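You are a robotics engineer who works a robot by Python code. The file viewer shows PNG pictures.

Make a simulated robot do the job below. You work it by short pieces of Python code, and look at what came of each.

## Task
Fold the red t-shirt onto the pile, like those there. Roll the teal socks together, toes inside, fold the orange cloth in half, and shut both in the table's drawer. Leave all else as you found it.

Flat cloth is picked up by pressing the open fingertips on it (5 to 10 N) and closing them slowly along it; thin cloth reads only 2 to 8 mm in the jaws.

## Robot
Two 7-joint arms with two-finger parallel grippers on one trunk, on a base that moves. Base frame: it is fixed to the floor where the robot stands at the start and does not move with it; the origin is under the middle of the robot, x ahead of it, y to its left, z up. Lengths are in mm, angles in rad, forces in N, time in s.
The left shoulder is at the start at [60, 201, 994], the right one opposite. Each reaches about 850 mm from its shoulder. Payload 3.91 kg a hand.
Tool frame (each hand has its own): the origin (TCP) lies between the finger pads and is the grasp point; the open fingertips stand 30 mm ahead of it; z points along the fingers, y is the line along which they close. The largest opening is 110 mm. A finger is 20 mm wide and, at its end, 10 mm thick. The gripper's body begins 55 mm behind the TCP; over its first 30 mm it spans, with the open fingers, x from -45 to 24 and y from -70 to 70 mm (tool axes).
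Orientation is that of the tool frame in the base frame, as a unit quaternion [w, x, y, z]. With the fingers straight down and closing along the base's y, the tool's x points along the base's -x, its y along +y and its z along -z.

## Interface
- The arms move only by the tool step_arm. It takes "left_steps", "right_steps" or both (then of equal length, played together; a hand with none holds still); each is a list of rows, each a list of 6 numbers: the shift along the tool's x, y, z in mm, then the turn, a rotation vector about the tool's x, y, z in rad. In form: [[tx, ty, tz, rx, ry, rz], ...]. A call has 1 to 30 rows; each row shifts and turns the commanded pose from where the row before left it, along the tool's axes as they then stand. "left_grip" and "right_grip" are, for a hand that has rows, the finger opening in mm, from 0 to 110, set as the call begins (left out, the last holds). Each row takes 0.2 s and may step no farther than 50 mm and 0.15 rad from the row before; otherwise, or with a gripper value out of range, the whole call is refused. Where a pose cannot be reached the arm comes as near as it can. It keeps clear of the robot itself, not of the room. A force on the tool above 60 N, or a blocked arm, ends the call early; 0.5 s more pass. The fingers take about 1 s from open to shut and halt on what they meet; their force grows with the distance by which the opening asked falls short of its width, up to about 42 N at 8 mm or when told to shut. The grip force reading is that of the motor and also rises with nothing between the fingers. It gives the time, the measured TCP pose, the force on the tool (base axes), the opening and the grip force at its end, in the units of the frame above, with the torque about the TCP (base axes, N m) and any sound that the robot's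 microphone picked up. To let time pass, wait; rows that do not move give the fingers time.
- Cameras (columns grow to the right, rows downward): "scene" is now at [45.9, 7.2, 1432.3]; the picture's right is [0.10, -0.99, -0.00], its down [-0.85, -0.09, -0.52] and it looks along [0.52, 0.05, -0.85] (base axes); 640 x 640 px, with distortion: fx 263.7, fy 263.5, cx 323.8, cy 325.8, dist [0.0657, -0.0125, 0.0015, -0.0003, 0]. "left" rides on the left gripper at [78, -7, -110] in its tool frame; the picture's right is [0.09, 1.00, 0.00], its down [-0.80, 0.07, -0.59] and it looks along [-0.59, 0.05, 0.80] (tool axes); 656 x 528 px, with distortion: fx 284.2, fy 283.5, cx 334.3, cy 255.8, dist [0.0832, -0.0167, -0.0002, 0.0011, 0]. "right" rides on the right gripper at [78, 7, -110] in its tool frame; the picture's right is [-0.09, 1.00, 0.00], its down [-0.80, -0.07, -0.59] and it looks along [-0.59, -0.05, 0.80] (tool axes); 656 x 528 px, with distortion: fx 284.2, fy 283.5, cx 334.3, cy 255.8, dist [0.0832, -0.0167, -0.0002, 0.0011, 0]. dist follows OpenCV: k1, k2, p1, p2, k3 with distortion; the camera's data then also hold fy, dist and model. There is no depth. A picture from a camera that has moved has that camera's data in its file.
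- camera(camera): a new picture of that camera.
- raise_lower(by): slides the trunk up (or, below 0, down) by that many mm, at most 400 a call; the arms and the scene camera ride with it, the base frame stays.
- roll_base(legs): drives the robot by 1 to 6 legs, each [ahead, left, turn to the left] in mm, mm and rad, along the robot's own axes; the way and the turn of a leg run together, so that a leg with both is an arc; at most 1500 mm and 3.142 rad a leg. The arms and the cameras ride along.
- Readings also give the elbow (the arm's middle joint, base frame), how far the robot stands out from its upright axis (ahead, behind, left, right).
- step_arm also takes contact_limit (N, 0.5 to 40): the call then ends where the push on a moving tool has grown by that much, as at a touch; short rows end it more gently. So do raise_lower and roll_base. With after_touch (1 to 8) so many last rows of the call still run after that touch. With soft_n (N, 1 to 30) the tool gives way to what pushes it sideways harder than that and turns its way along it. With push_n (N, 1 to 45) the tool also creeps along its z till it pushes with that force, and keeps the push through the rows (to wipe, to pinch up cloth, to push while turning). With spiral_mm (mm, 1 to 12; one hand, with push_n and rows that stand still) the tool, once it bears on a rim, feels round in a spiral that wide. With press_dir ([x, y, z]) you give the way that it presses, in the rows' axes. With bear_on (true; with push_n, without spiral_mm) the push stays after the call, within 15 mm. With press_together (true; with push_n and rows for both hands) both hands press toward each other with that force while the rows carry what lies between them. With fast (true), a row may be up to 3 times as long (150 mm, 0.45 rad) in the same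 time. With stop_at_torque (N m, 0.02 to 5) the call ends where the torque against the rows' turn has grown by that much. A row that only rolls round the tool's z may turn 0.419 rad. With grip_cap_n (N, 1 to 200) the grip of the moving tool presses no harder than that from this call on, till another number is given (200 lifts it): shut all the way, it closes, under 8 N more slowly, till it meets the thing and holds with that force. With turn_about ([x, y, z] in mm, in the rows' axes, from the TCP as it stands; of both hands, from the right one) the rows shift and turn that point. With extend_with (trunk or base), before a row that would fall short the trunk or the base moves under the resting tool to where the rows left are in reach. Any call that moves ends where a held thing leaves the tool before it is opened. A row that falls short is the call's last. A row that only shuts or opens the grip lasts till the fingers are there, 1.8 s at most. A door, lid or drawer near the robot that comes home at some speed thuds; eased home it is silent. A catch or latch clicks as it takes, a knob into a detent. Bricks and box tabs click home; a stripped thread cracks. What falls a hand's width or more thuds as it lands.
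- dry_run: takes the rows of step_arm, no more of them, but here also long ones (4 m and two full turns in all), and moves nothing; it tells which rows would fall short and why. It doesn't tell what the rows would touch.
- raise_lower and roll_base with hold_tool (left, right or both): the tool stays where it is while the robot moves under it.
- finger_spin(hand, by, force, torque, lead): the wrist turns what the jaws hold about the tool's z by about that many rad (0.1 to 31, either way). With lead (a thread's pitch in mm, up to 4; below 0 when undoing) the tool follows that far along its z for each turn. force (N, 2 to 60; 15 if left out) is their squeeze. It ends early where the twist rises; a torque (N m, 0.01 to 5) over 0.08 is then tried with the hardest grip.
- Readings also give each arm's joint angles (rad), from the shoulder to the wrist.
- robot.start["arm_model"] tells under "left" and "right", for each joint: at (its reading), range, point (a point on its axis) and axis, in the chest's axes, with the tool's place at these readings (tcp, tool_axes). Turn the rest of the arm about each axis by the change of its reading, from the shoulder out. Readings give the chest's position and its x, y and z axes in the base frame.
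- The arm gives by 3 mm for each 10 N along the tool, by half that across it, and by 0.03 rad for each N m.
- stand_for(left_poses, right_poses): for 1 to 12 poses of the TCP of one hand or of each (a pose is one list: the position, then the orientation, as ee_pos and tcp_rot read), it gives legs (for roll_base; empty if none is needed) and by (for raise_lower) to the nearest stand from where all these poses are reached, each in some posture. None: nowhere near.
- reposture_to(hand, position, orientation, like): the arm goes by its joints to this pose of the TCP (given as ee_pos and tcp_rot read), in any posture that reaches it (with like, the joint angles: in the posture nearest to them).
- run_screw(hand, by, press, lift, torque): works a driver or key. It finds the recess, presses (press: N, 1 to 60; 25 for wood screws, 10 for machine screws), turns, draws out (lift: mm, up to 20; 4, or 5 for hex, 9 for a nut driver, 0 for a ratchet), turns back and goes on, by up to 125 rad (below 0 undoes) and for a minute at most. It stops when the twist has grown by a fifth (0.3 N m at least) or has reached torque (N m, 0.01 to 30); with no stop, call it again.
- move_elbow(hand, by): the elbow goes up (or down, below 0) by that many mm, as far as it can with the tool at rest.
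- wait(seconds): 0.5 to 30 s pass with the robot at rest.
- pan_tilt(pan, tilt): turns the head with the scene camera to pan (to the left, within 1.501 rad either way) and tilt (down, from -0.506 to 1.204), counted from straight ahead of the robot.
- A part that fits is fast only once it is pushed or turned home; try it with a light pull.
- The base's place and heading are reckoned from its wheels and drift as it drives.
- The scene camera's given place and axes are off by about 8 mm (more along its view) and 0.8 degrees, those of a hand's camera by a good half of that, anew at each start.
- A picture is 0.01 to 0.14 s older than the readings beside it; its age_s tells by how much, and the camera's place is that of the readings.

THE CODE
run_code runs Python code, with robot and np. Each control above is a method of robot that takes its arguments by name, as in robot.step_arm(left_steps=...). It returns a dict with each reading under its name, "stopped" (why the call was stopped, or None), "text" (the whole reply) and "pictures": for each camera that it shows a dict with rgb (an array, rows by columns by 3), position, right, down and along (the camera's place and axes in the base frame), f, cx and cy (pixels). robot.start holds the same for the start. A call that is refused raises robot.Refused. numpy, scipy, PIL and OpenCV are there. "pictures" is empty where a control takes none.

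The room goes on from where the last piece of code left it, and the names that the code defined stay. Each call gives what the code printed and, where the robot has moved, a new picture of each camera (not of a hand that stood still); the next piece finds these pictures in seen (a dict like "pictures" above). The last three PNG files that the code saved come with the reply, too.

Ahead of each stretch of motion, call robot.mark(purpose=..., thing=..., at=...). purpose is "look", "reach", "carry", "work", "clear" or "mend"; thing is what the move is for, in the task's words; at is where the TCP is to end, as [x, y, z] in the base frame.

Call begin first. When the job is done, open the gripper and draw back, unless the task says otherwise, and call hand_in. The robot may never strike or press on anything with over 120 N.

Request:
begin()

```text
The code runs in /workdir/runs/start0.
t: 0.0
left_ee_pos: [530.8, 171.9, 891.8]
left_tcp_rot: [-0.001, 0.001, 1.0, -0.001]
left_ft_force: [0.0, 0.0, 0.0]
left_wrist_torque: [0.0, 0.0, 0.0]
left_width: 109.9
left_gripper_force: 0.1
left_joint angles: [-0.175, 0.686, -0.061, 1.475, -0.354, 1.054, 0.312]
left_elbow: [271.0, 256.0, 1252.0]
right_ee_pos: [332.6, -177.5, 870.1]
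right_tcp_rot: [-0.001, 0.0, 1.0, 0.0]
right_ft_force: [0.0, 0.0, 0.0]
right_wrist_torque: [0.0, 0.0, 0.0]
right_width: 109.9
right_gripper_force: 0.0
right_joint angles: [-0.424, 0.297, -0.269, 2.241, -0.414, 0.716, 0.492]
right_elbow: [150.0, -274.0, 1311.1]
trunk travel left (down, up): [-438.0, 152.0]
robot x, y, heading: [0.8, -0.1, -0.002]
stands out: [580.0, 290.0, 320.0, 340.0]
chest position: [1.9, 0.0, 993.5]
chest axes: [[1.0, 0.0, -0.0019], [0.0, 1.0, 0.0], [0.0019, 0.0, 1.0]]
head pan, tilt: [0.099, 1.023]
at 0 s; pictures: scene, right, left
```

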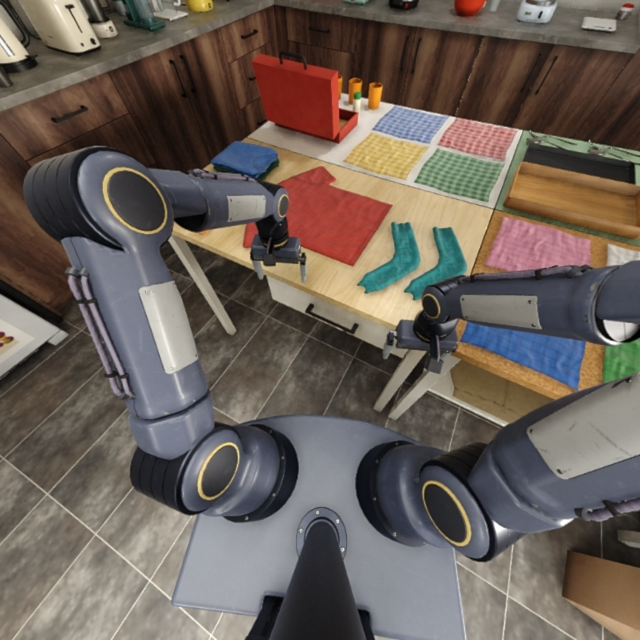

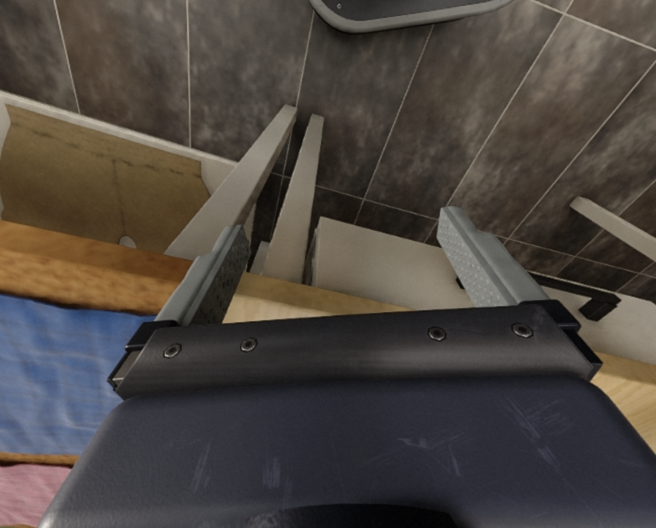

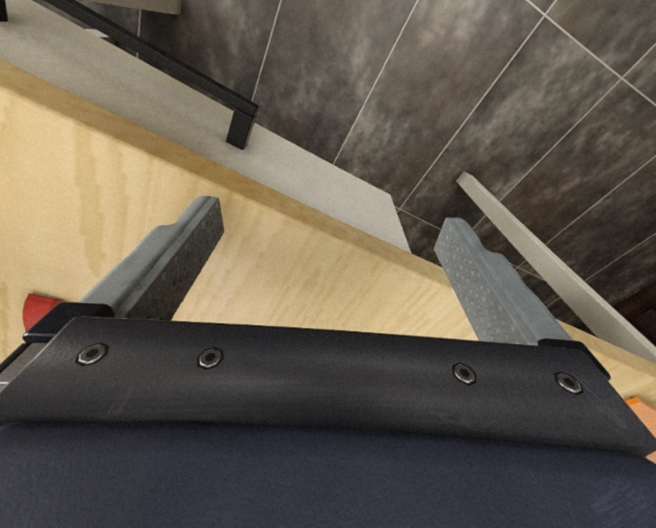

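```python
import cv2, numpy as np
from PIL import Image
print(robot.start.keys())
p=robot.start['pictures']['scene']
print({k:v for k,v in p.items() if k!='rgb'})
print(robot.start['arm_model'])
print(robot.start['text'])
im=Image.fromarray(p['rgb'])
im.crop((150,30,500,380)).resize((1050,1050),Image.LANCZOS).save('a.png')
im.crop((400,100,640,440)).resize((720,1020),Image.LANCZOS).save('b.png')
```

```text
dict_keys(['stopped', 'text', 't', 'left_ee_pos', 'left_tcp_rot', 'left_ft_force', 'left_wrist_torque', 'left_width', 'left_gripper_force', 'left_joint angles', 'left_elbow', 'right_ee_pos', 'right_tcp_rot', 'right_ft_force', 'right_wrist_torque', 'right_width', 'right_gripper_force', 'right_joint angles', 'right_elbow', 'trunk travel left (down, up)', 'robot x, y, heading', 'stands out', 'chest position', 'chest axes', 'head pan, tilt', 'pictures', 'arm_model'])
{'position': array([  45.9,    7.2, 1432.3]), 'right': array([ 9.96e-02, -9.95e-01, -2.00e-04]), 'down': array([-0.8505, -0.085 , -0.5191]), 'along': array([ 0.5165,  0.0519, -0.8547]), 'f': 263.7, 'cx': 323.8, 'cy': 325.8, 'fy': 263.5, 'dist': array([ 0.0657, -0.0125,  0.0015, -0.0003,  0.    ]), 'model': 'radial', 'age_s': 0.041}
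{'left': {'at': [-0.17436, 0.68661, -0.06178, 1.47515, -0.35483, 1.05366, 0.31276], 'range': [[-2.25147, 2.25147], [-1.46608, 2.05949], [-2.56563, 2.56563], [0.03491, 2.6529], [-2.86234, 2.86234], [-2.00713, 2.00713], [-3.00197, 3.00197]], 'point': [[58.4, 146.3, -150.9], [58.1, 201.4, 0.3], [121.3, 217.9, 77.9], [268.7, 256.2, 259.0], [351.4, 229.3, 209.9], [527.0, 172.3, 105.5], [527.2, 172.2, 35.5]], 'axis': [[-0.0017, 0.3429, 0.9394], [0.1742, 0.9251, -0.3374], [-0.6229, -0.1619, -0.7654], [0.1267, 0.9446, -0.3029], [-0.8279, 0.2689, 0.4922], [0.3087, 0.9512, -0.0004], [-0.0023, 0.0012, 1.0]], 'slides': [False, False, False, False, False, False, False], 'tcp': [527.5, 172.0, -99.5], 'tool_axes': [[-1.0, 0.001, -0.0023], [0.001, 1.0, -0.0012], [0.0023, -0.0012, -1.0]]}, 'right': {'at': [-0.42342, 0.29723, -0.2693, 2.2403, -0.41417, 0.71558, 0.49183], 'range': [[-2.25147, 2.25147], [-1.46608, 2.05949], [-2.56563, 2.56563], [0.03491, 2.6529], [-2.86234, 2.86234], [-2.00713, 2.00713], [-3.00197, 3.00197]], 'point': [[58.4, -146.2, -150.8], [58.1, -201.4, 0.3], [85.0, -223.1, 95.7], [147.8, -274.0, 318.1], [205.7, -243.1, 242.8], [328.9, -177.4, 83.0], [329.0, -177.4, 13.0]], 'axis': [[0.0017, 0.3429, -0.9394], [-0.4115, 0.8564, 0.3118], [0.2653, -0.2148, 0.94], [-0.1647, 0.9505, 0.2636], [0.5803, 0.3095, -0.7533], [-0.4717, 0.8818, -0.0011], [0.0025, 0.0001, -1.0]], 'slides': [False, False, False, False, False, False, False], 'tcp': [329.4, -177.4, -122.0], 'tool_axes': [[-1.0, 0.0006, -0.0025], [0.0006, 1.0, 0.0001], [0.0025, 0.0001, -1.0]]}}
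t: 0.0
left_ee_pos: [530.8, 171.9, 891.8]
left_tcp_rot: [-0.001, 0.001, 1.0, -0.001]
left_ft_force: [0.0, 0.0, 0.0]
left_wrist_torque: [0.0, 0.0, 0.0]
left_width: 109.9
left_gripper_force: 0.1
left_joint angles: [-0.175, 0.686, -0.061, 1.475, -0.354, 1.054, 0.312]
left_elbow: [271.0, 256.0, 1252.0]
right_ee_pos: [332.6, -177.5, 870.1]
right_tcp_rot: [-0.001, 0.0, 1.0, 0.0]
right_ft_force: [0.0, 0.0, 0.0]
right_wrist_torque: [0.0, 0.0, 0.0]
right_width: 109.9
right_gripper_force: 0.0
right_joint angles: [-0.424, 0.297, -0.269, 2.241, -0.414, 0.716, 0.492]
right_elbow: [150.0, -274.0, 1311.1]
trunk travel left (down, up): [-438.0, 152.0]
robot x, y, heading: [0.8, -0.1, -0.002]
stands out: [580.0, 290.0, 320.0, 340.0]
chest position: [1.9, 0.0, 993.5]
chest axes: [[1.0, 0.0, -0.0019], [0.0, 1.0, 0.0], [0.0019, 0.0, 1.0]]
head pan, tilt: [0.099, 1.023]
at 0 s; pictures: a.png, b.png
```

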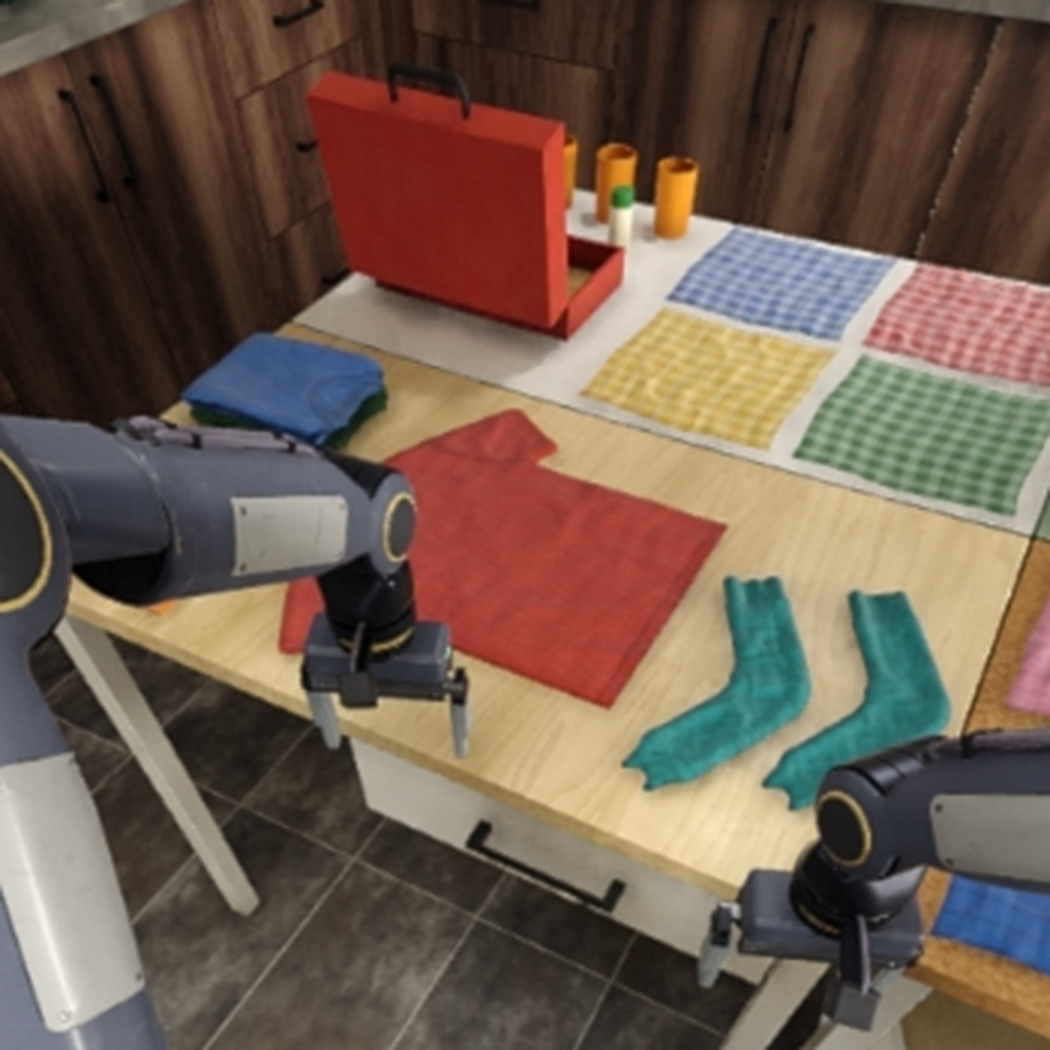

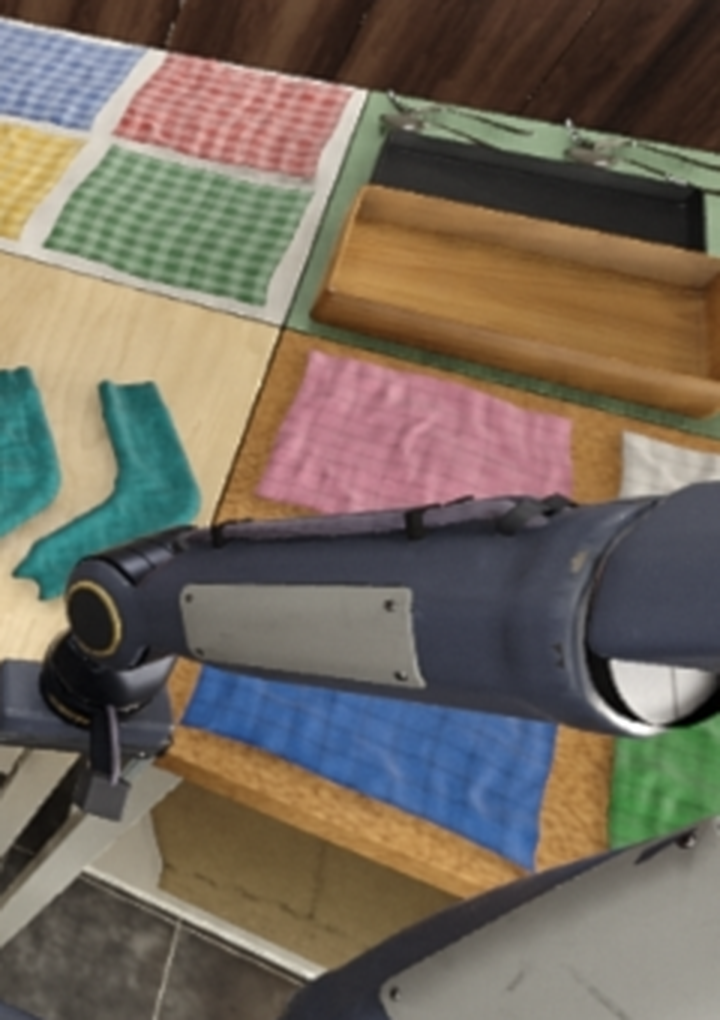

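```python
import cv2, numpy as np
from PIL import Image
from scipy.spatial.transform import Rotation as Rot
np.set_printoptions(precision=3,suppress=True,linewidth=160)
def Kof(p): return np.array([[p['f'],0,p['cx']],[0,p.get('fy',p['f']),p['cy']],[0,0,1.]])
def Rof(p): return np.array([p['right'],p['down'],p['along']],float)
def ray(p,u,v):
    x=cv2.undistortPointsIter(np.array([[[u,v]]],float),Kof(p),np.array(p['dist'],float),None,None,(3,50,1e-9))[0,0]
    d=Rof(p).T@np.array([x[0],x[1],1.]); return np.array(p['position'],float),d/np.linalg.norm(d)
def onz(p,u,v,z):
    o,d=ray(p,u,v); return o+d*(z-o[2])/d[2]
def proj(p,X):
    X=np.atleast_2d(np.array(X,float)); c=(X-p['position'])@Rof(p).T
    x=c[:,0]/c[:,2]; y=c[:,1]/c[:,2]; k1,k2,p1,p2,k3=p['dist']; r2=x*x+y*y
    g=1+k1*r2+k2*r2*r2+k3*r2**3
    xd=x*g+2*p1*x*y+p2*(r2+2*x*x); yd=y*g+p1*(r2+2*y*y)+2*p2*x*y
    uv=np.stack([p['f']*xd+p['cx'],p.get('fy',p['f'])*yd+p['cy']],1)
    uv[(c[:,2]<=1)|(r2>3.5)]=-1e4
    return uv
def tri(*obs):
    A=np.zeros((3,3));b=np.zeros(3);rs=[]
    for p,u,v in obs:
        o,d=ray(p,u,v);M=np.eye(3)-np.outer(d,d);A+=M;b+=M@o;rs.append((o,M))
    X=np.linalg.solve(A,b); return X,[round(float(np.linalg.norm(M@(X-o))),1) for o,M in rs]
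def crop(p,box,s,name,grid=True):
    im=p['rgb'][box[1]:box[3],box[0]:box[2]]
    im=cv2.resize(im,None,fx=s,fy=s,interpolation=cv2.INTER_CUBIC).copy()
    if grid:
        st=20 if s>=4 else 50
        for u in range((box[0]//st+1)*st,box[2],st):
            x=int((u-box[0]+.5)*s); cv2.line(im,(x,0),(x,10),(255,255,0),1); cv2.putText(im,str(u),(x-12,22),0,.4,(255,255,0),1)
        for v in range((box[1]//st+1)*st,box[3],st):
            y=int((v-box[1]+.5)*s); cv2.line(im,(0,y),(10,y),(255,255,0),1); cv2.putText(im,str(v),(12,y+4),0,.4,(255,255,0),1)
    Image.fromarray(im).save(name)
S0=robot.start['pictures']
s,l,r=S0['scene'],S0['left'],S0['right']
print(l['position'],Rof(l))
print('sleeve',tri((s,243.3,246.5),(l,27,293)))
print('handle L foot',tri((s,311.5,305),(l,237,145)))
print('orange',tri((s,203,234),(l,632,398)))
print('leg',tri((s,232,334),(l,463,177)))
print('handle R foot',tri((s,356,325),(r,590,315)))
print('drawer corner L',tri((s,272.5,299),(l,391,195)))
```

```text
[ 453.6  165.5 1001.9] [[-0.086  0.996 -0.   ]
 [ 0.802  0.07   0.593]
 [ 0.591  0.051 -0.805]]
sleeve (array([ 429.528,  208.723, 1046.966]), [16.3, 16.3])
handle L foot (array([526.041,  93.37 , 759.084]), [1.2, 1.2])
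orange (array([698.161, 458.311, 854.345]), [0.6, 0.6])
leg (array([805.129, 662.224, -16.11 ]), [1.3, 1.3])
handle R foot (array([398.072, -38.271, 863.95 ]), [1.6, 1.6])
drawer corner L (array([592.253, 245.195, 681.28 ]), [0.6, 0.6])
at 0 s; pictures: none, as the robot has not moved
```

```python
print('hem',tri((s,353.3,265.5),(l,27,293)))
crop(s,(180,200,400,360),5,'a.png')
crop(l,(0,0,656,528),2,'b.png')
crop(r,(0,0,656,528),2,'c.png')
```

```text
hem (array([608.747, -23.8  , 856.85 ]), [0.8, 0.8])
at 0 s; pictures: a.png, b.png, c.png
```

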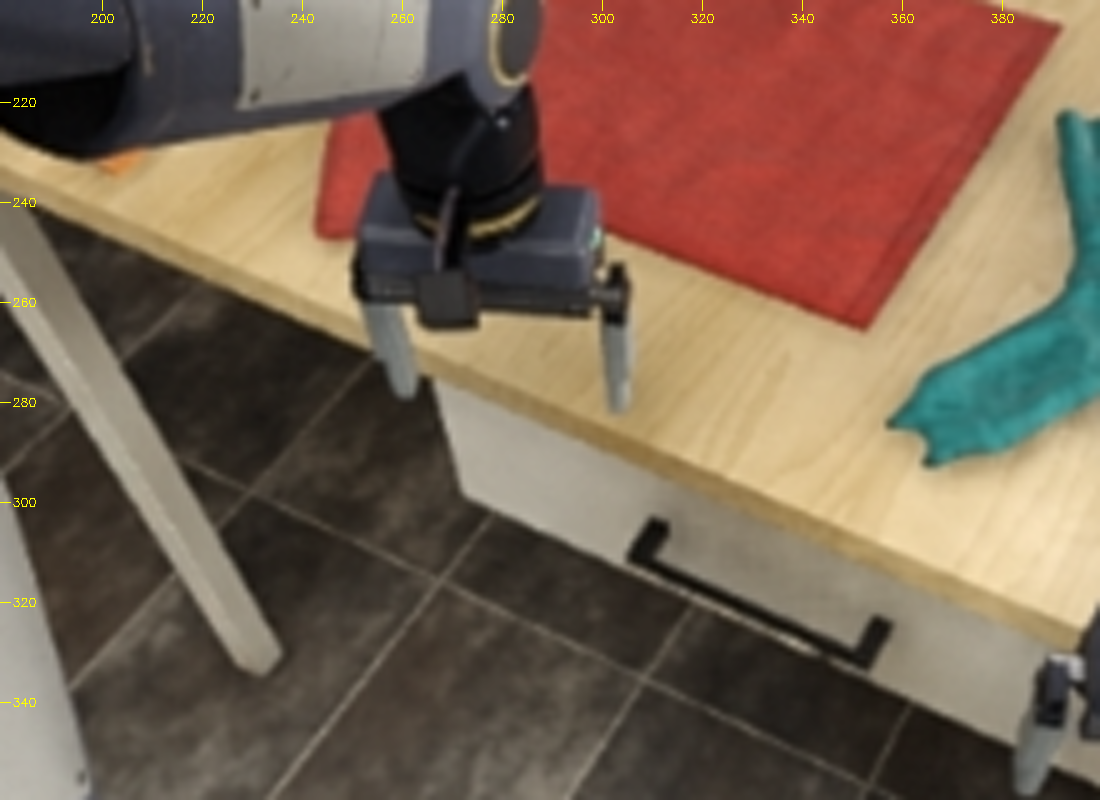

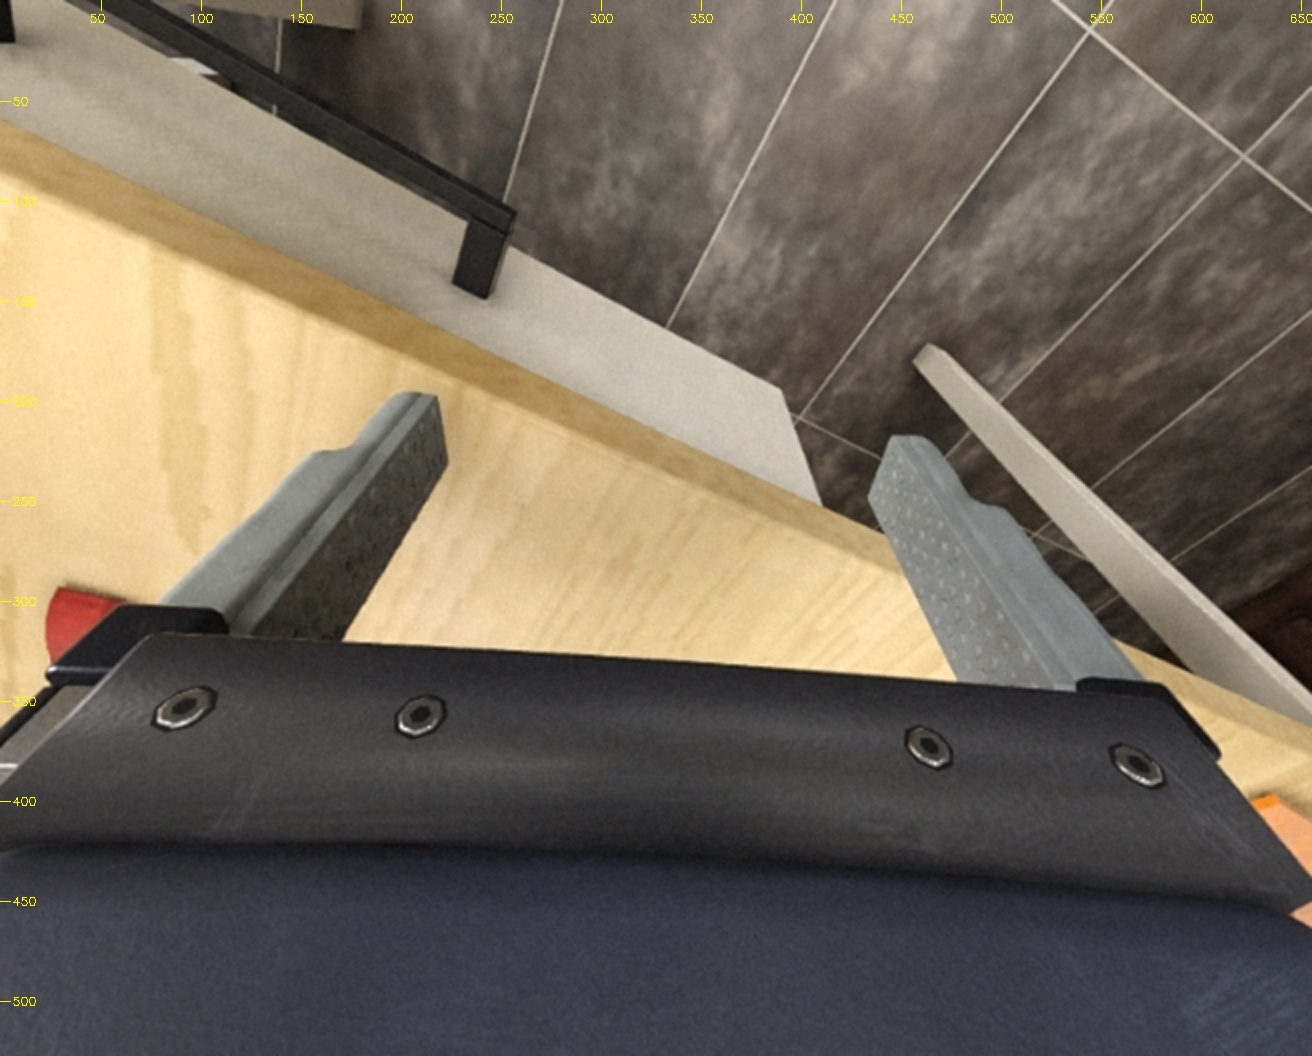

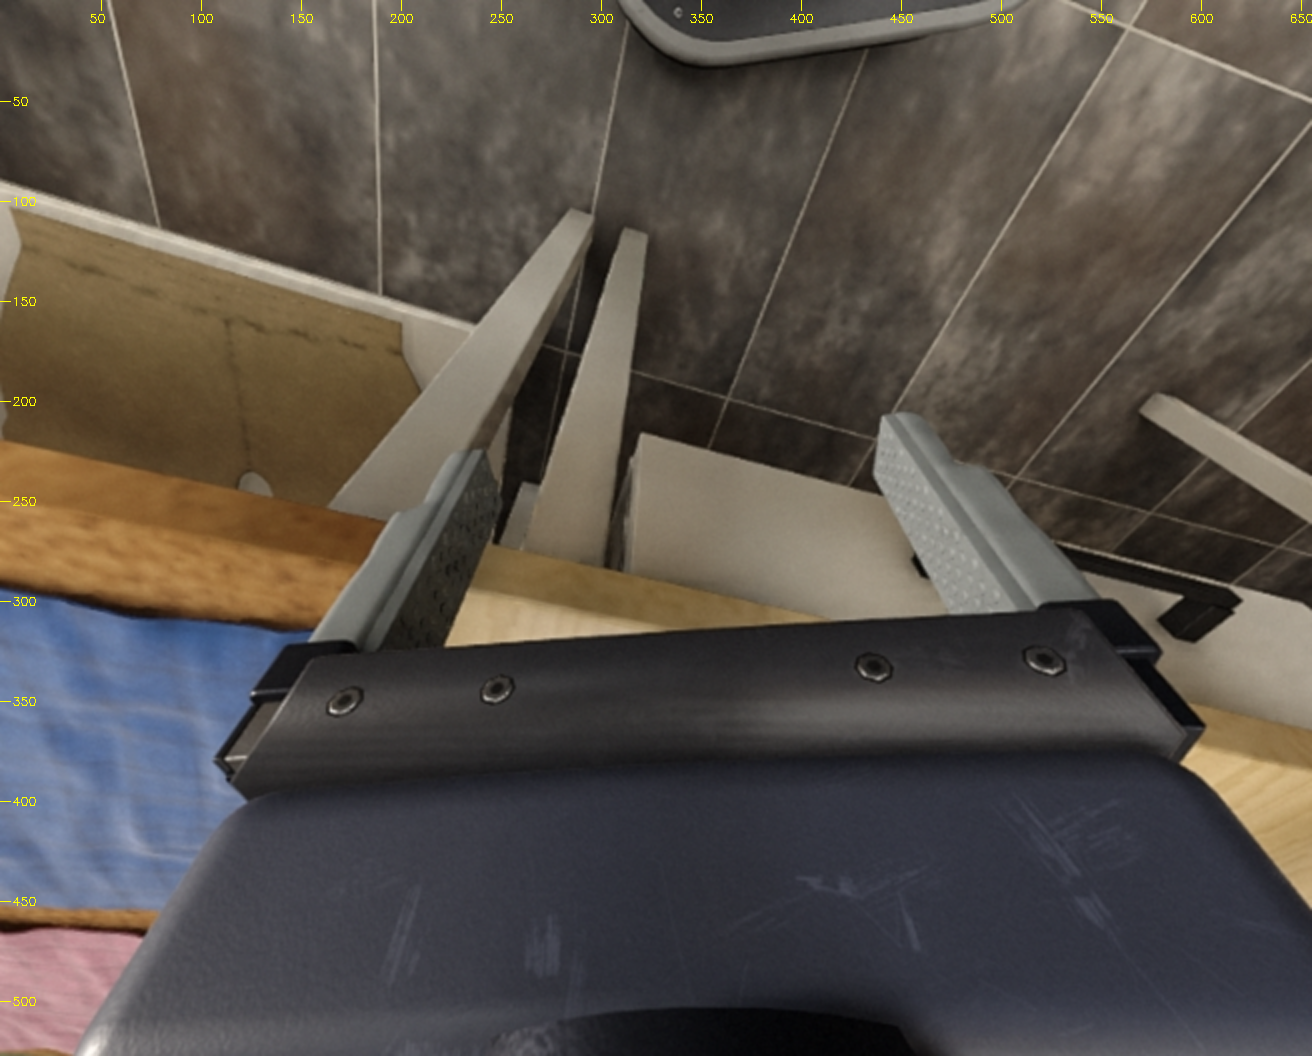

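```python
for n,p in (('l',l),('r',r)):
    print({k:v for k,v in p.items() if k!='rgb'}, p['rgb'].shape)
def RQ(q): return Rot.from_quat([q[1],q[2],q[3],q[0]]).as_matrix()
for h,p in (('left',l),('right',r)):
    P=np.array(robot.start[h+'_ee_pos']);R=RQ(robot.start[h+'_tcp_rot'])
    pts=[P+R@np.array([x,y,30]) for y in(-55,55) for x in (10,-10)]
    print(h,proj(p,pts))
def ortho(p,z,x0,x1,y0,y1,s=1.0,ang=0,org=(0,0)):
    # picture up = +x', right = -y'
    xs=np.arange(x1,x0,-1/s); ys=np.arange(y1,y0,-1/s)
    Y,X=np.meshgrid(ys,xs); c,sn=np.cos(ang),np.sin(ang)
    P=np.stack([org[0]+c*X-sn*Y,org[1]+sn*X+c*Y,np.full_like(X,z)],-1).reshape(-1,3)
    uv=proj(p,P).reshape(X.shape+(2,)).astype(np.float32)
    return cv2.remap(p['rgb'],uv[...,0],uv[...,1],cv2.INTER_CUBIC)
def gridit(im,x0,x1,y0,y1,s,st=50,lines=True):
    im=im.copy(); ov=im.copy()
    for x in range(int(np.ceil(x0/st))*st,int(x1),st):
        v=int((x1-x)*s); cv2.line(ov,(0,v),(im.shape[1],v),(255,255,255),1)
    for y in range(int(np.ceil(y0/st))*st,int(y1),st):
        u=int((y1-y)*s); cv2.line(ov,(u,0),(u,im.shape[0]),(255,255,255),1)
    if lines: im=cv2.addWeighted(im,.75,ov,.25,0)
    for x in range(int(np.ceil(x0/st))*st,int(x1),st):
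        v=int((x1-x)*s); cv2.putText(im,str(x),(2,v+4),0,.4,(255,255,0),1)
    for y in range(int(np.ceil(y0/st))*st,int(y1),st):
        u=int((y1-y)*s); cv2.putText(im,str(y),(u-12,12),0,.4,(255,255,0),1)
    return im
im=ortho(s,855,250,1350,-550,800,0.9)
Image.fromarray(gridit(im,250,1350,-550,800,0.9,100)).save('a.png')
```

```text
{'position': array([ 453.6,  165.5, 1001.9]), 'right': array([-0.086,  0.996, -0.   ]), 'down': array([0.802, 0.07 , 0.593]), 'along': array([ 0.591,  0.051, -0.805]), 'f': 284.2, 'cx': 334.3, 'cy': 255.8, 'fy': 283.5, 'dist': array([ 0.083, -0.017, -0.   ,  0.001,  0.   ]), 'model': 'radial', 'age_s': 0.022} (528, 656, 3)
{'position': array([ 255.8, -171.2,  980.6]), 'right': array([0.089, 0.996, 0.001]), 'down': array([ 0.802, -0.072,  0.593]), 'along': array([ 0.591, -0.052, -0.805]), 'f': 284.2, 'cx': 334.3, 'cy': 255.8, 'fy': 283.5, 'dist': array([ 0.083, -0.017, -0.   ,  0.001,  0.   ]), 'model': 'radial', 'age_s': 0.047} (528, 656, 3)
left [[230.165 193.311]
 [235.006 226.473]
 [436.725 209.934]
 [426.1   240.692]]
right [[232.495 209.201]
 [243.078 239.961]
 [438.959 191.943]
 [434.094 225.225]]
at 0 s; pictures: a.png
```

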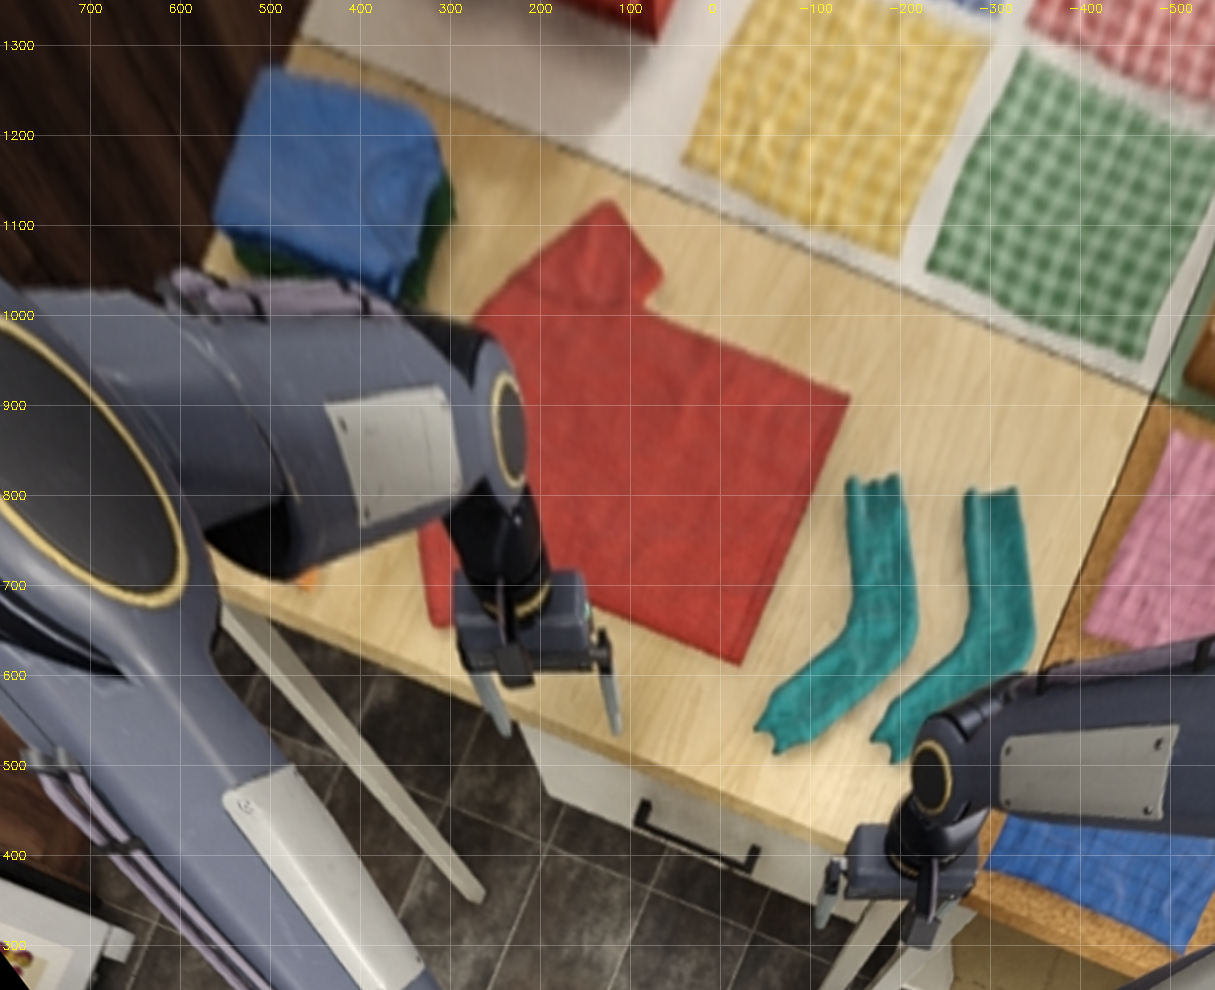

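```python
TH=-0.386
im=ortho(s,0,-700,1500,-900,1700,0.45,TH)
Image.fromarray(gridit(im,-700,1500,-900,1700,0.45,200)).save('a.png')
im=ortho(s,855,300,1150,-250,1050,0.9,TH)
Image.fromarray(gridit(im,300,1150,-250,1050,0.9,100)).save('b.png')
crop(s,(200,130,300,200),10,'c.png')
```

```text
at 0 s; pictures: a.png, b.png, c.png
```

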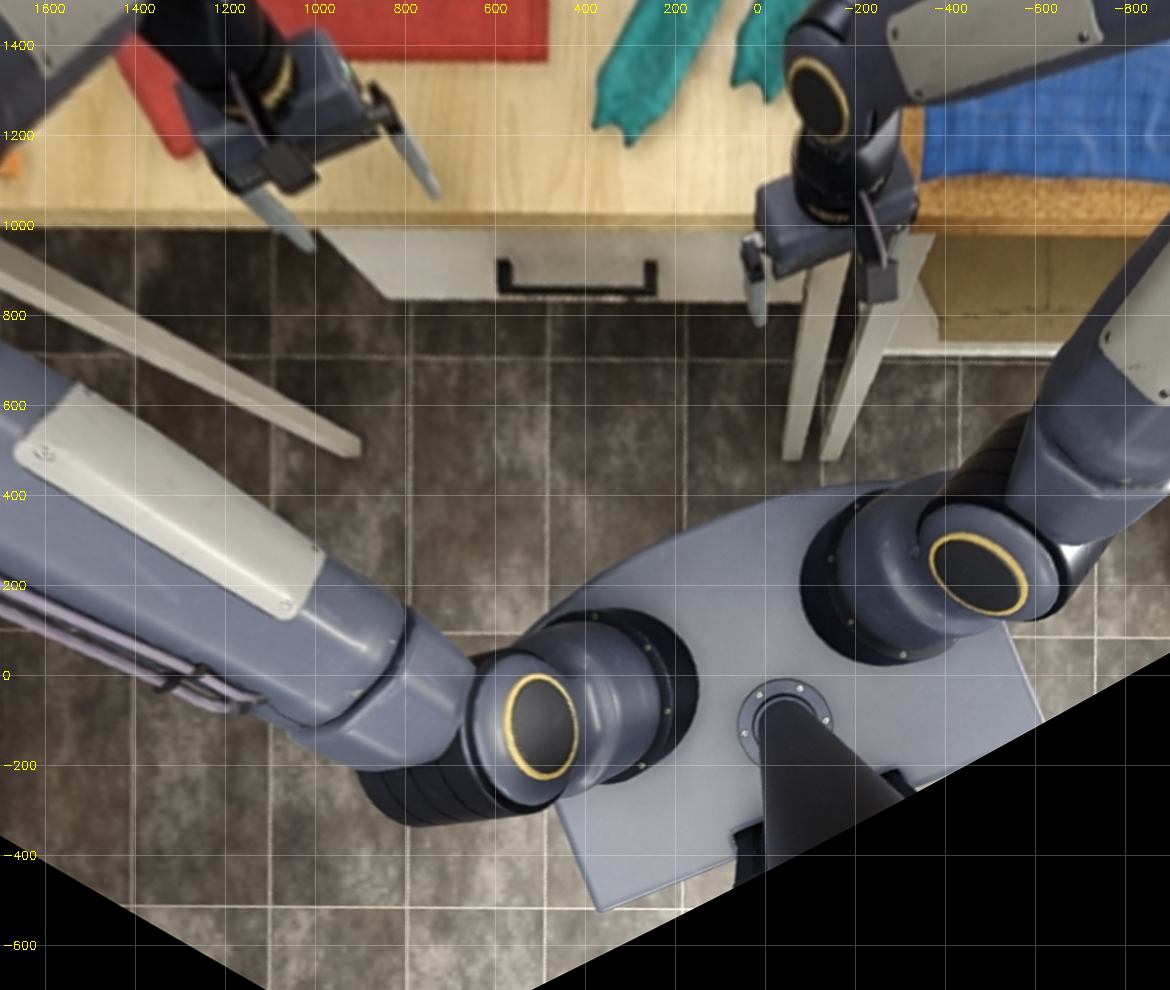

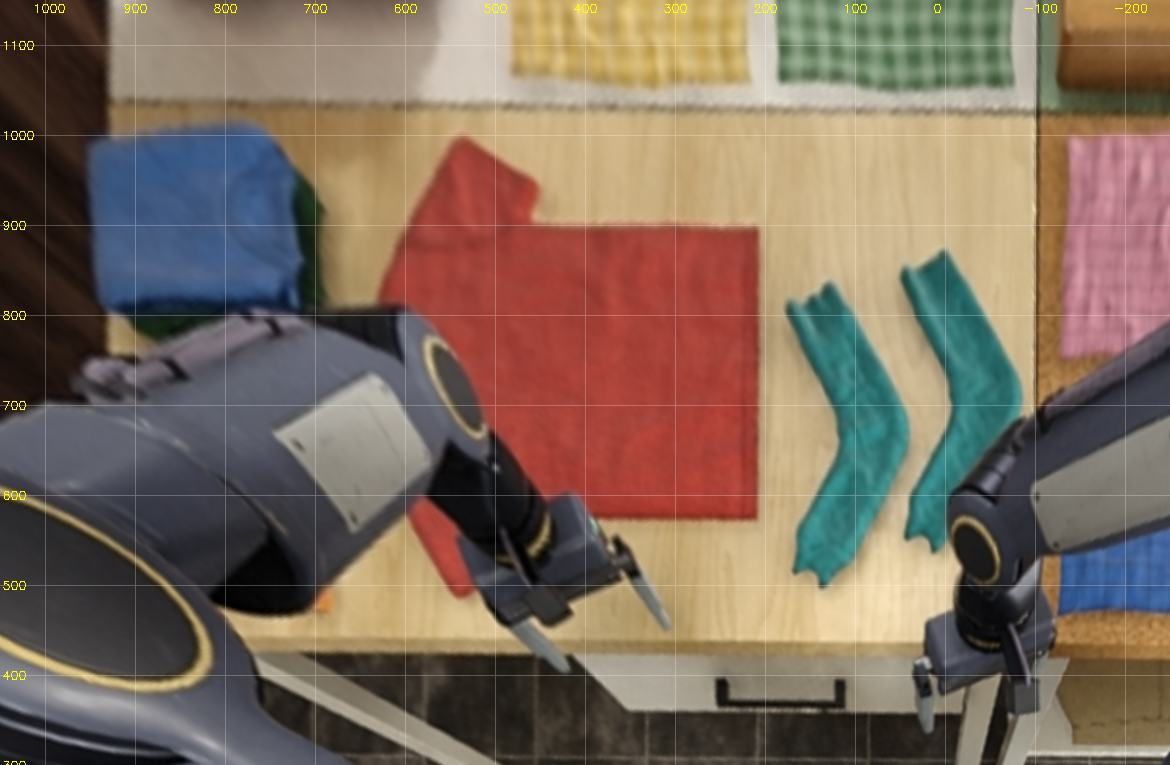

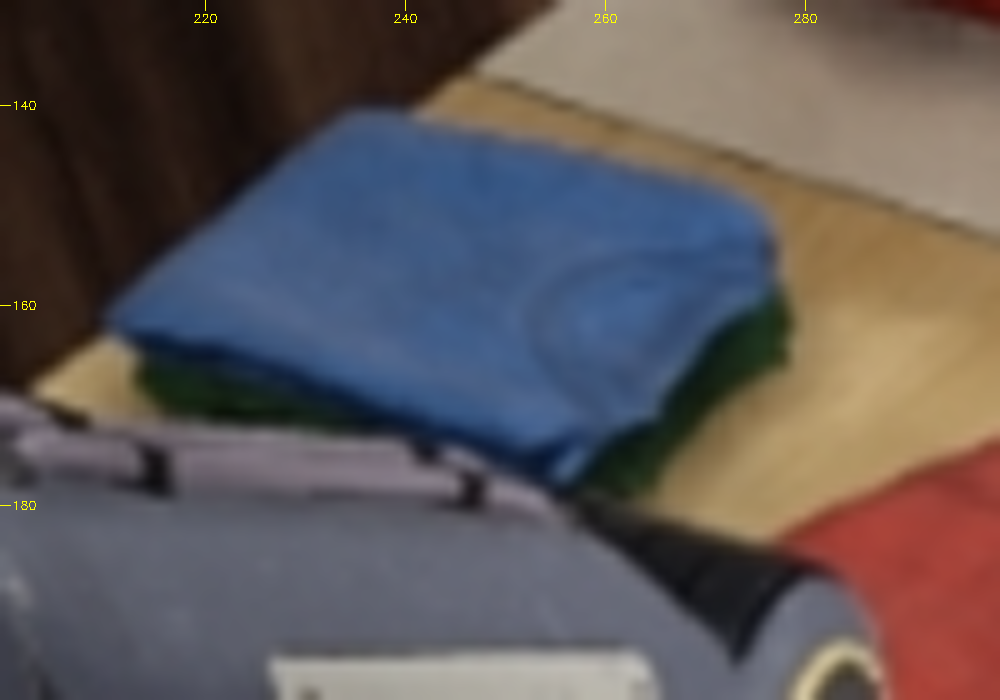

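```python
robot.mark(purpose="reach", thing="red t-shirt", at=[531,172,1040])
res=robot.raise_lower(by=148)
print(res['text'])
```

```text
t: 2.4
left_ee_pos: [530.9, 172.4, 1038.8]
left_tcp_rot: [-0.002, 0.0, 1.0, 0.0]
left_ft_force: [-0.2, 0.0, 0.1]
left_wrist_torque: [0.0, -0.03, 0.0]
left_width: 109.9
left_gripper_force: 0.1
left_joint angles: [-0.175, 0.688, -0.065, 1.475, -0.353, 1.052, 0.311]
left_elbow: [271.0, 256.0, 1399.9]
right_ee_pos: [332.7, -177.9, 1017.3]
right_tcp_rot: [-0.001, 0.0, 1.0, 0.0]
right_ft_force: [0.3, -0.2, 0.0]
right_wrist_torque: [0.02, 0.04, 0.0]
right_width: 109.9
right_gripper_force: 0.1
right_joint angles: [-0.421, 0.298, -0.269, 2.241, -0.414, 0.714, 0.49]
right_elbow: [151.0, -274.0, 1459.0]
trunk travel left (down, up): [-586.0, 4.0]
robot x, y, heading: [0.8, -0.1, -0.002]
stands out: [580.0, 290.0, 320.0, 340.0]
chest position: [2.2, -0.1, 1141.4]
chest axes: [[1.0, 0.0, -0.0019], [0.0, 1.0, 0.0001], [0.0019, -0.0001, 1.0]]
head pan, tilt: [0.099, 1.023]
at 2 s; pictures: scene, right, left
```

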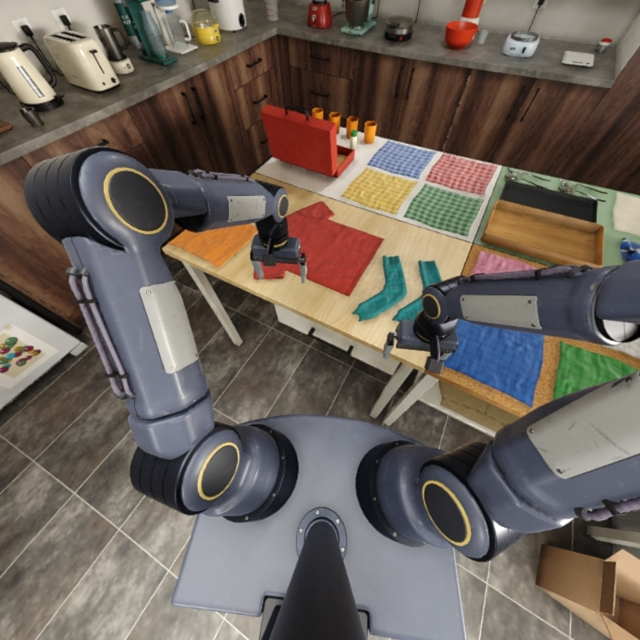

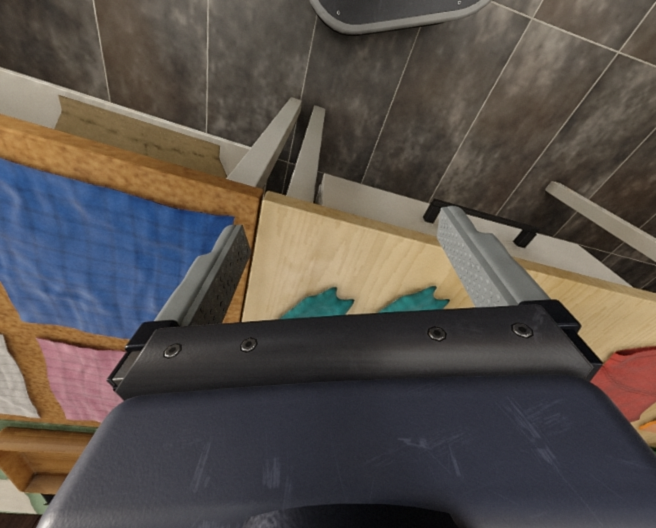

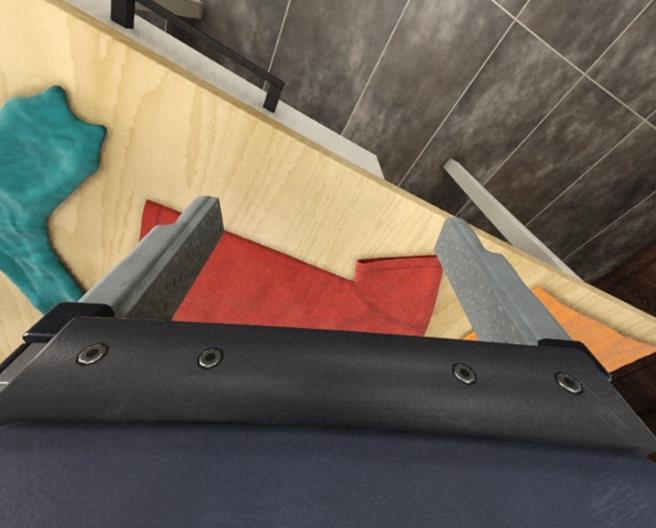

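```python
S1=dict(seen)
s1,l1,r1=S1['scene'],S1['left'],S1['right']
for z in (200,300,400):
    print(z,[onz(r1,u,v,z)[:2] for u,v in((311,0),(345,33),(420,24),(470,14),(490,0))],[onz(r,u,v,z)[:2] for u,v in((311,0),(350,33),(430,24),(490,11),(512,0))])
for z in (940,970,1000):
    print(z,[onz(s1,u,v,z)[:2] for u,v in((320,416),(250,421),(400,432),(173,603),(465,640))])
im=ortho(s1,0,-700,1700,-900,2200,0.38,TH)
Image.fromarray(gridit(im,-700,1700,-900,2200,0.38,200)).save('a.png')
im=ortho(s1,855,300,1150,-250,1050,0.9,TH)
Image.fromarray(gridit(im,300,1150,-250,1050,0.9,100)).save('b.png')
print('hem',tri((s,353.3,265.5),(l,27,293),(s1,348,295),(l1,147,200)))
```

```text
200 [array([ 181.648, -220.043]), array([ 246.972, -143.666]), array([249.087,  40.404]), array([244.534, 156.905]), array([225.331, 197.437])] [array([ 194.018, -212.025]), array([ 249.935, -137.317]), array([252.992,  27.408]), array([247.082, 143.362]), array([235.902, 181.4  ])]
300 [array([ 189.67 , -214.812]), array([ 247.955, -146.665]), array([249.842,  17.572]), array([245.78, 121.52]), array([228.646, 157.685])] [array([ 201.932, -206.795]), array([ 250.686, -141.658]), array([253.351,   1.965]), array([248.198, 103.065]), array([238.451, 136.229])]
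400 [array([ 197.692, -209.582]), array([ 248.939, -149.664]), array([250.598,  -5.26 ]), array([247.026,  86.136]), array([231.962, 117.933])] [array([ 209.847, -201.565]), array([ 251.437, -145.999]), array([253.711, -23.478]), array([249.315,  62.767]), array([241.   ,  91.059])]
940 [array([186.963,  30.328]), array([161.   , 189.602]), array([ 171.681, -152.664]), array([-129.26 ,  242.244]), array([-122.477, -234.124])]
970 [array([180.37 ,  29.244]), array([155.624, 181.053]), array([ 165.804, -145.171]), array([-121.032,  231.228]), array([-114.567, -222.814])]
1000 [array([173.778,  28.16 ]), array([150.248, 172.504]), array([ 159.928, -137.679]), array([-112.804,  220.212]), array([-106.657, -211.503])]
hem (array([608.834, -21.922, 859.361]), [2.0, 2.7, 4.5, 0.6])
at 2 s; pictures: a.png, b.png
```

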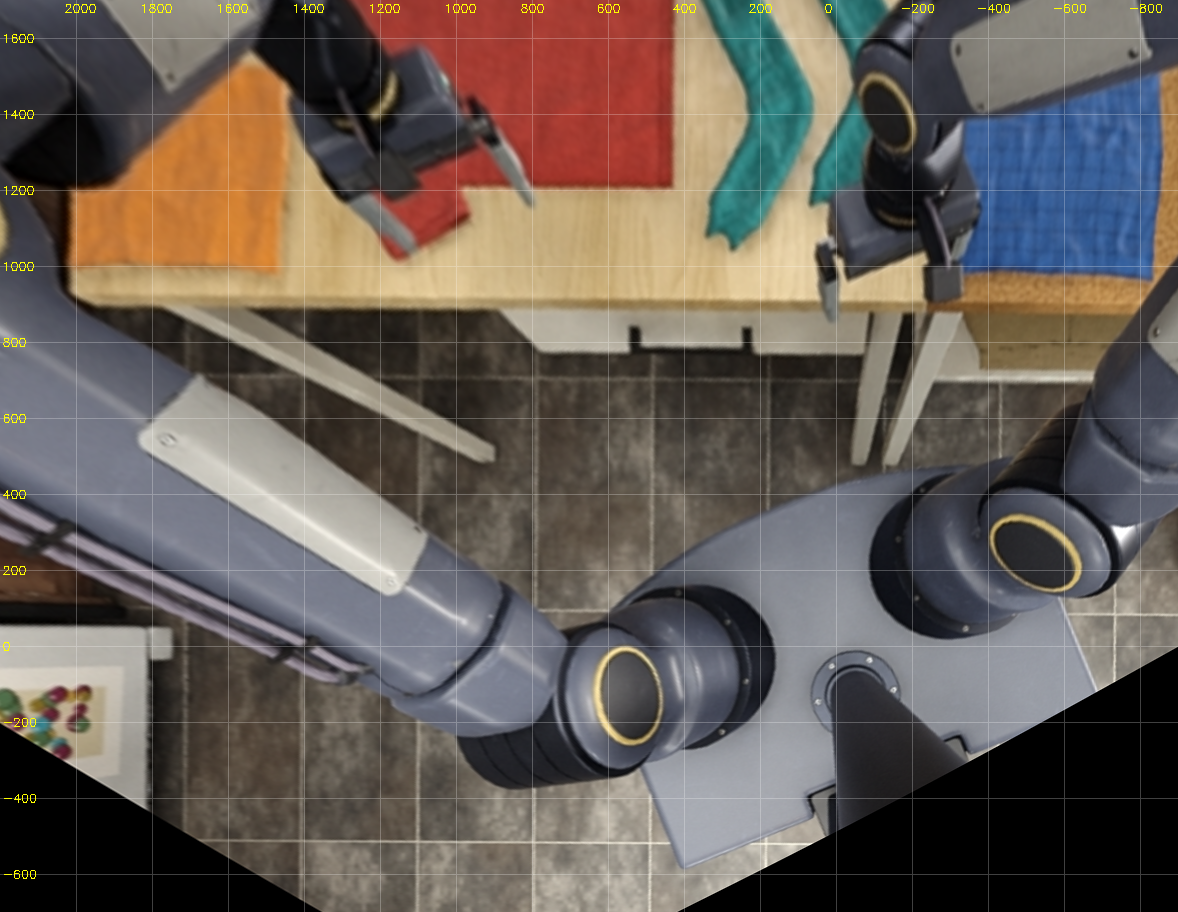

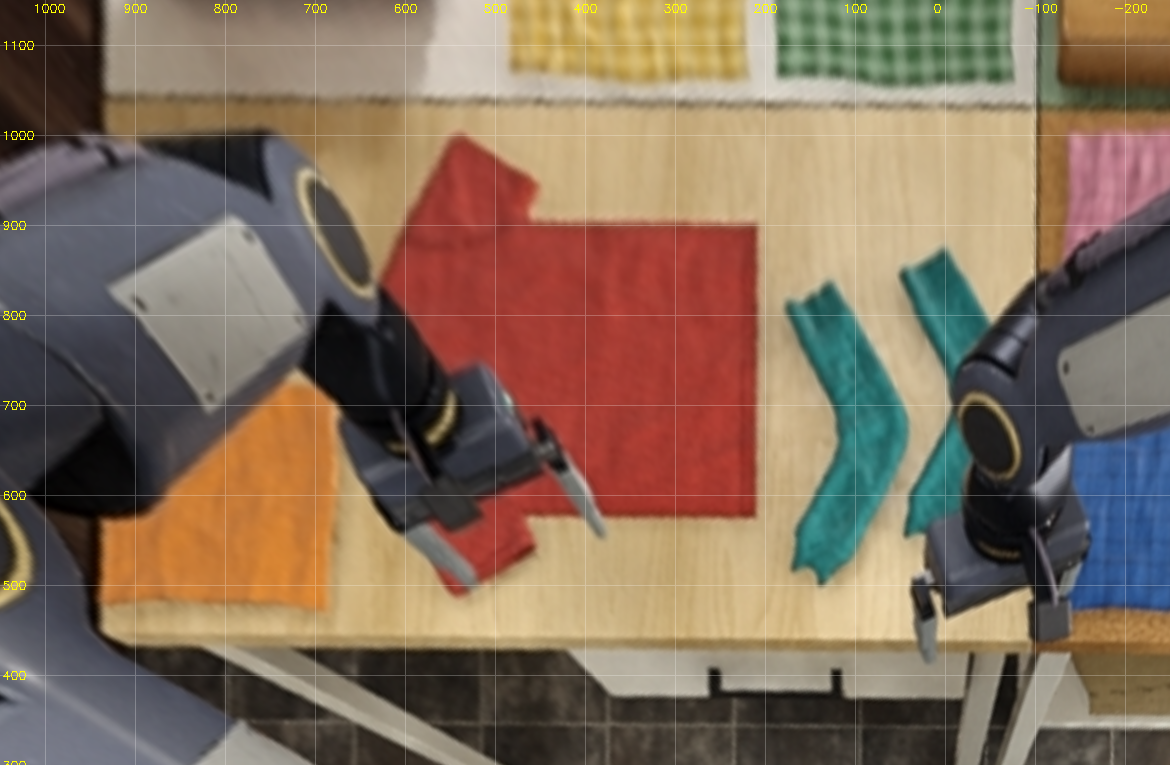

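```python
TH=-0.392
def T2B(u,v,z=None):
    c,sn=np.cos(TH),np.sin(TH); p=[c*u-sn*v,sn*u+c*v]
    return np.array(p+([z] if z is not None else []))
def B2T(P):
    c,sn=np.cos(TH),np.sin(TH); return np.array([c*P[0]+sn*P[1],-sn*P[0]+c*P[1]]+list(P[2:]))
ST=res
def leg_to(u,v,head=None):
    x,y,h=ST['robot x, y, heading']; head=TH if head is None else head
    d=T2B(u,v)-np.array([x,y]); c,sn=np.cos(h),np.sin(h); d=np.array([c*d[0]+sn*d[1],-sn*d[0]+c*d[1]]); th=head-h
    if abs(th)>1e-4:
        V=np.array([[np.sin(th),-(1-np.cos(th))],[1-np.cos(th),np.sin(th)]])/th; d=np.linalg.solve(V,d)
    return [float(d[0]),float(d[1]),float(th)]
leg=leg_to(228,470); print(leg)
robot.mark(purpose="reach", thing="red t-shirt", at=T2B(759,642,1039).tolist())
ST=robot.roll_base(legs=[leg]); print(ST['text']); print(B2T(ST['robot x, y, heading']))
```

```text
[315.94352943040394, 419.50870419544583, -0.39]
t: 5.7
left_ee_pos: [940.6, 303.4, 1039.5]
left_tcp_rot: [-0.002, 0.193, 0.981, -0.001]
left_ft_force: [0.3, -0.1, 0.0]
left_wrist_torque: [0.01, 0.04, 0.0]
left_width: 109.9
left_gripper_force: 0.2
left_joint angles: [-0.176, 0.688, -0.065, 1.475, -0.353, 1.054, 0.311]
left_elbow: [732.0, 479.0, 1400.0]
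right_ee_pos: [625.4, 55.2, 1018.0]
right_tcp_rot: [-0.001, 0.193, 0.981, 0.0]
right_ft_force: [0.2, -0.2, 0.0]
right_wrist_torque: [0.03, 0.03, 0.0]
right_width: 109.9
right_gripper_force: 0.1
right_joint angles: [-0.422, 0.298, -0.267, 2.239, -0.414, 0.717, 0.492]
right_elbow: [420.0, 34.0, 1459.0]
trunk travel left (down, up): [-586.0, 4.0]
robot x, y, heading: [384.9, 347.2, -0.389]
stands out: [580.0, 290.0, 320.0, 340.0]
chest position: [386.1, 344.1, 1141.4]
chest axes: [[0.9259, -0.3779, -0.002], [0.3779, 0.9259, -0.0001], [0.0019, -0.0007, 1.0]]
head pan, tilt: [0.099, 1.023]
[223.061 467.91   -0.389]
at 6 s; pictures: scene, right, left
```

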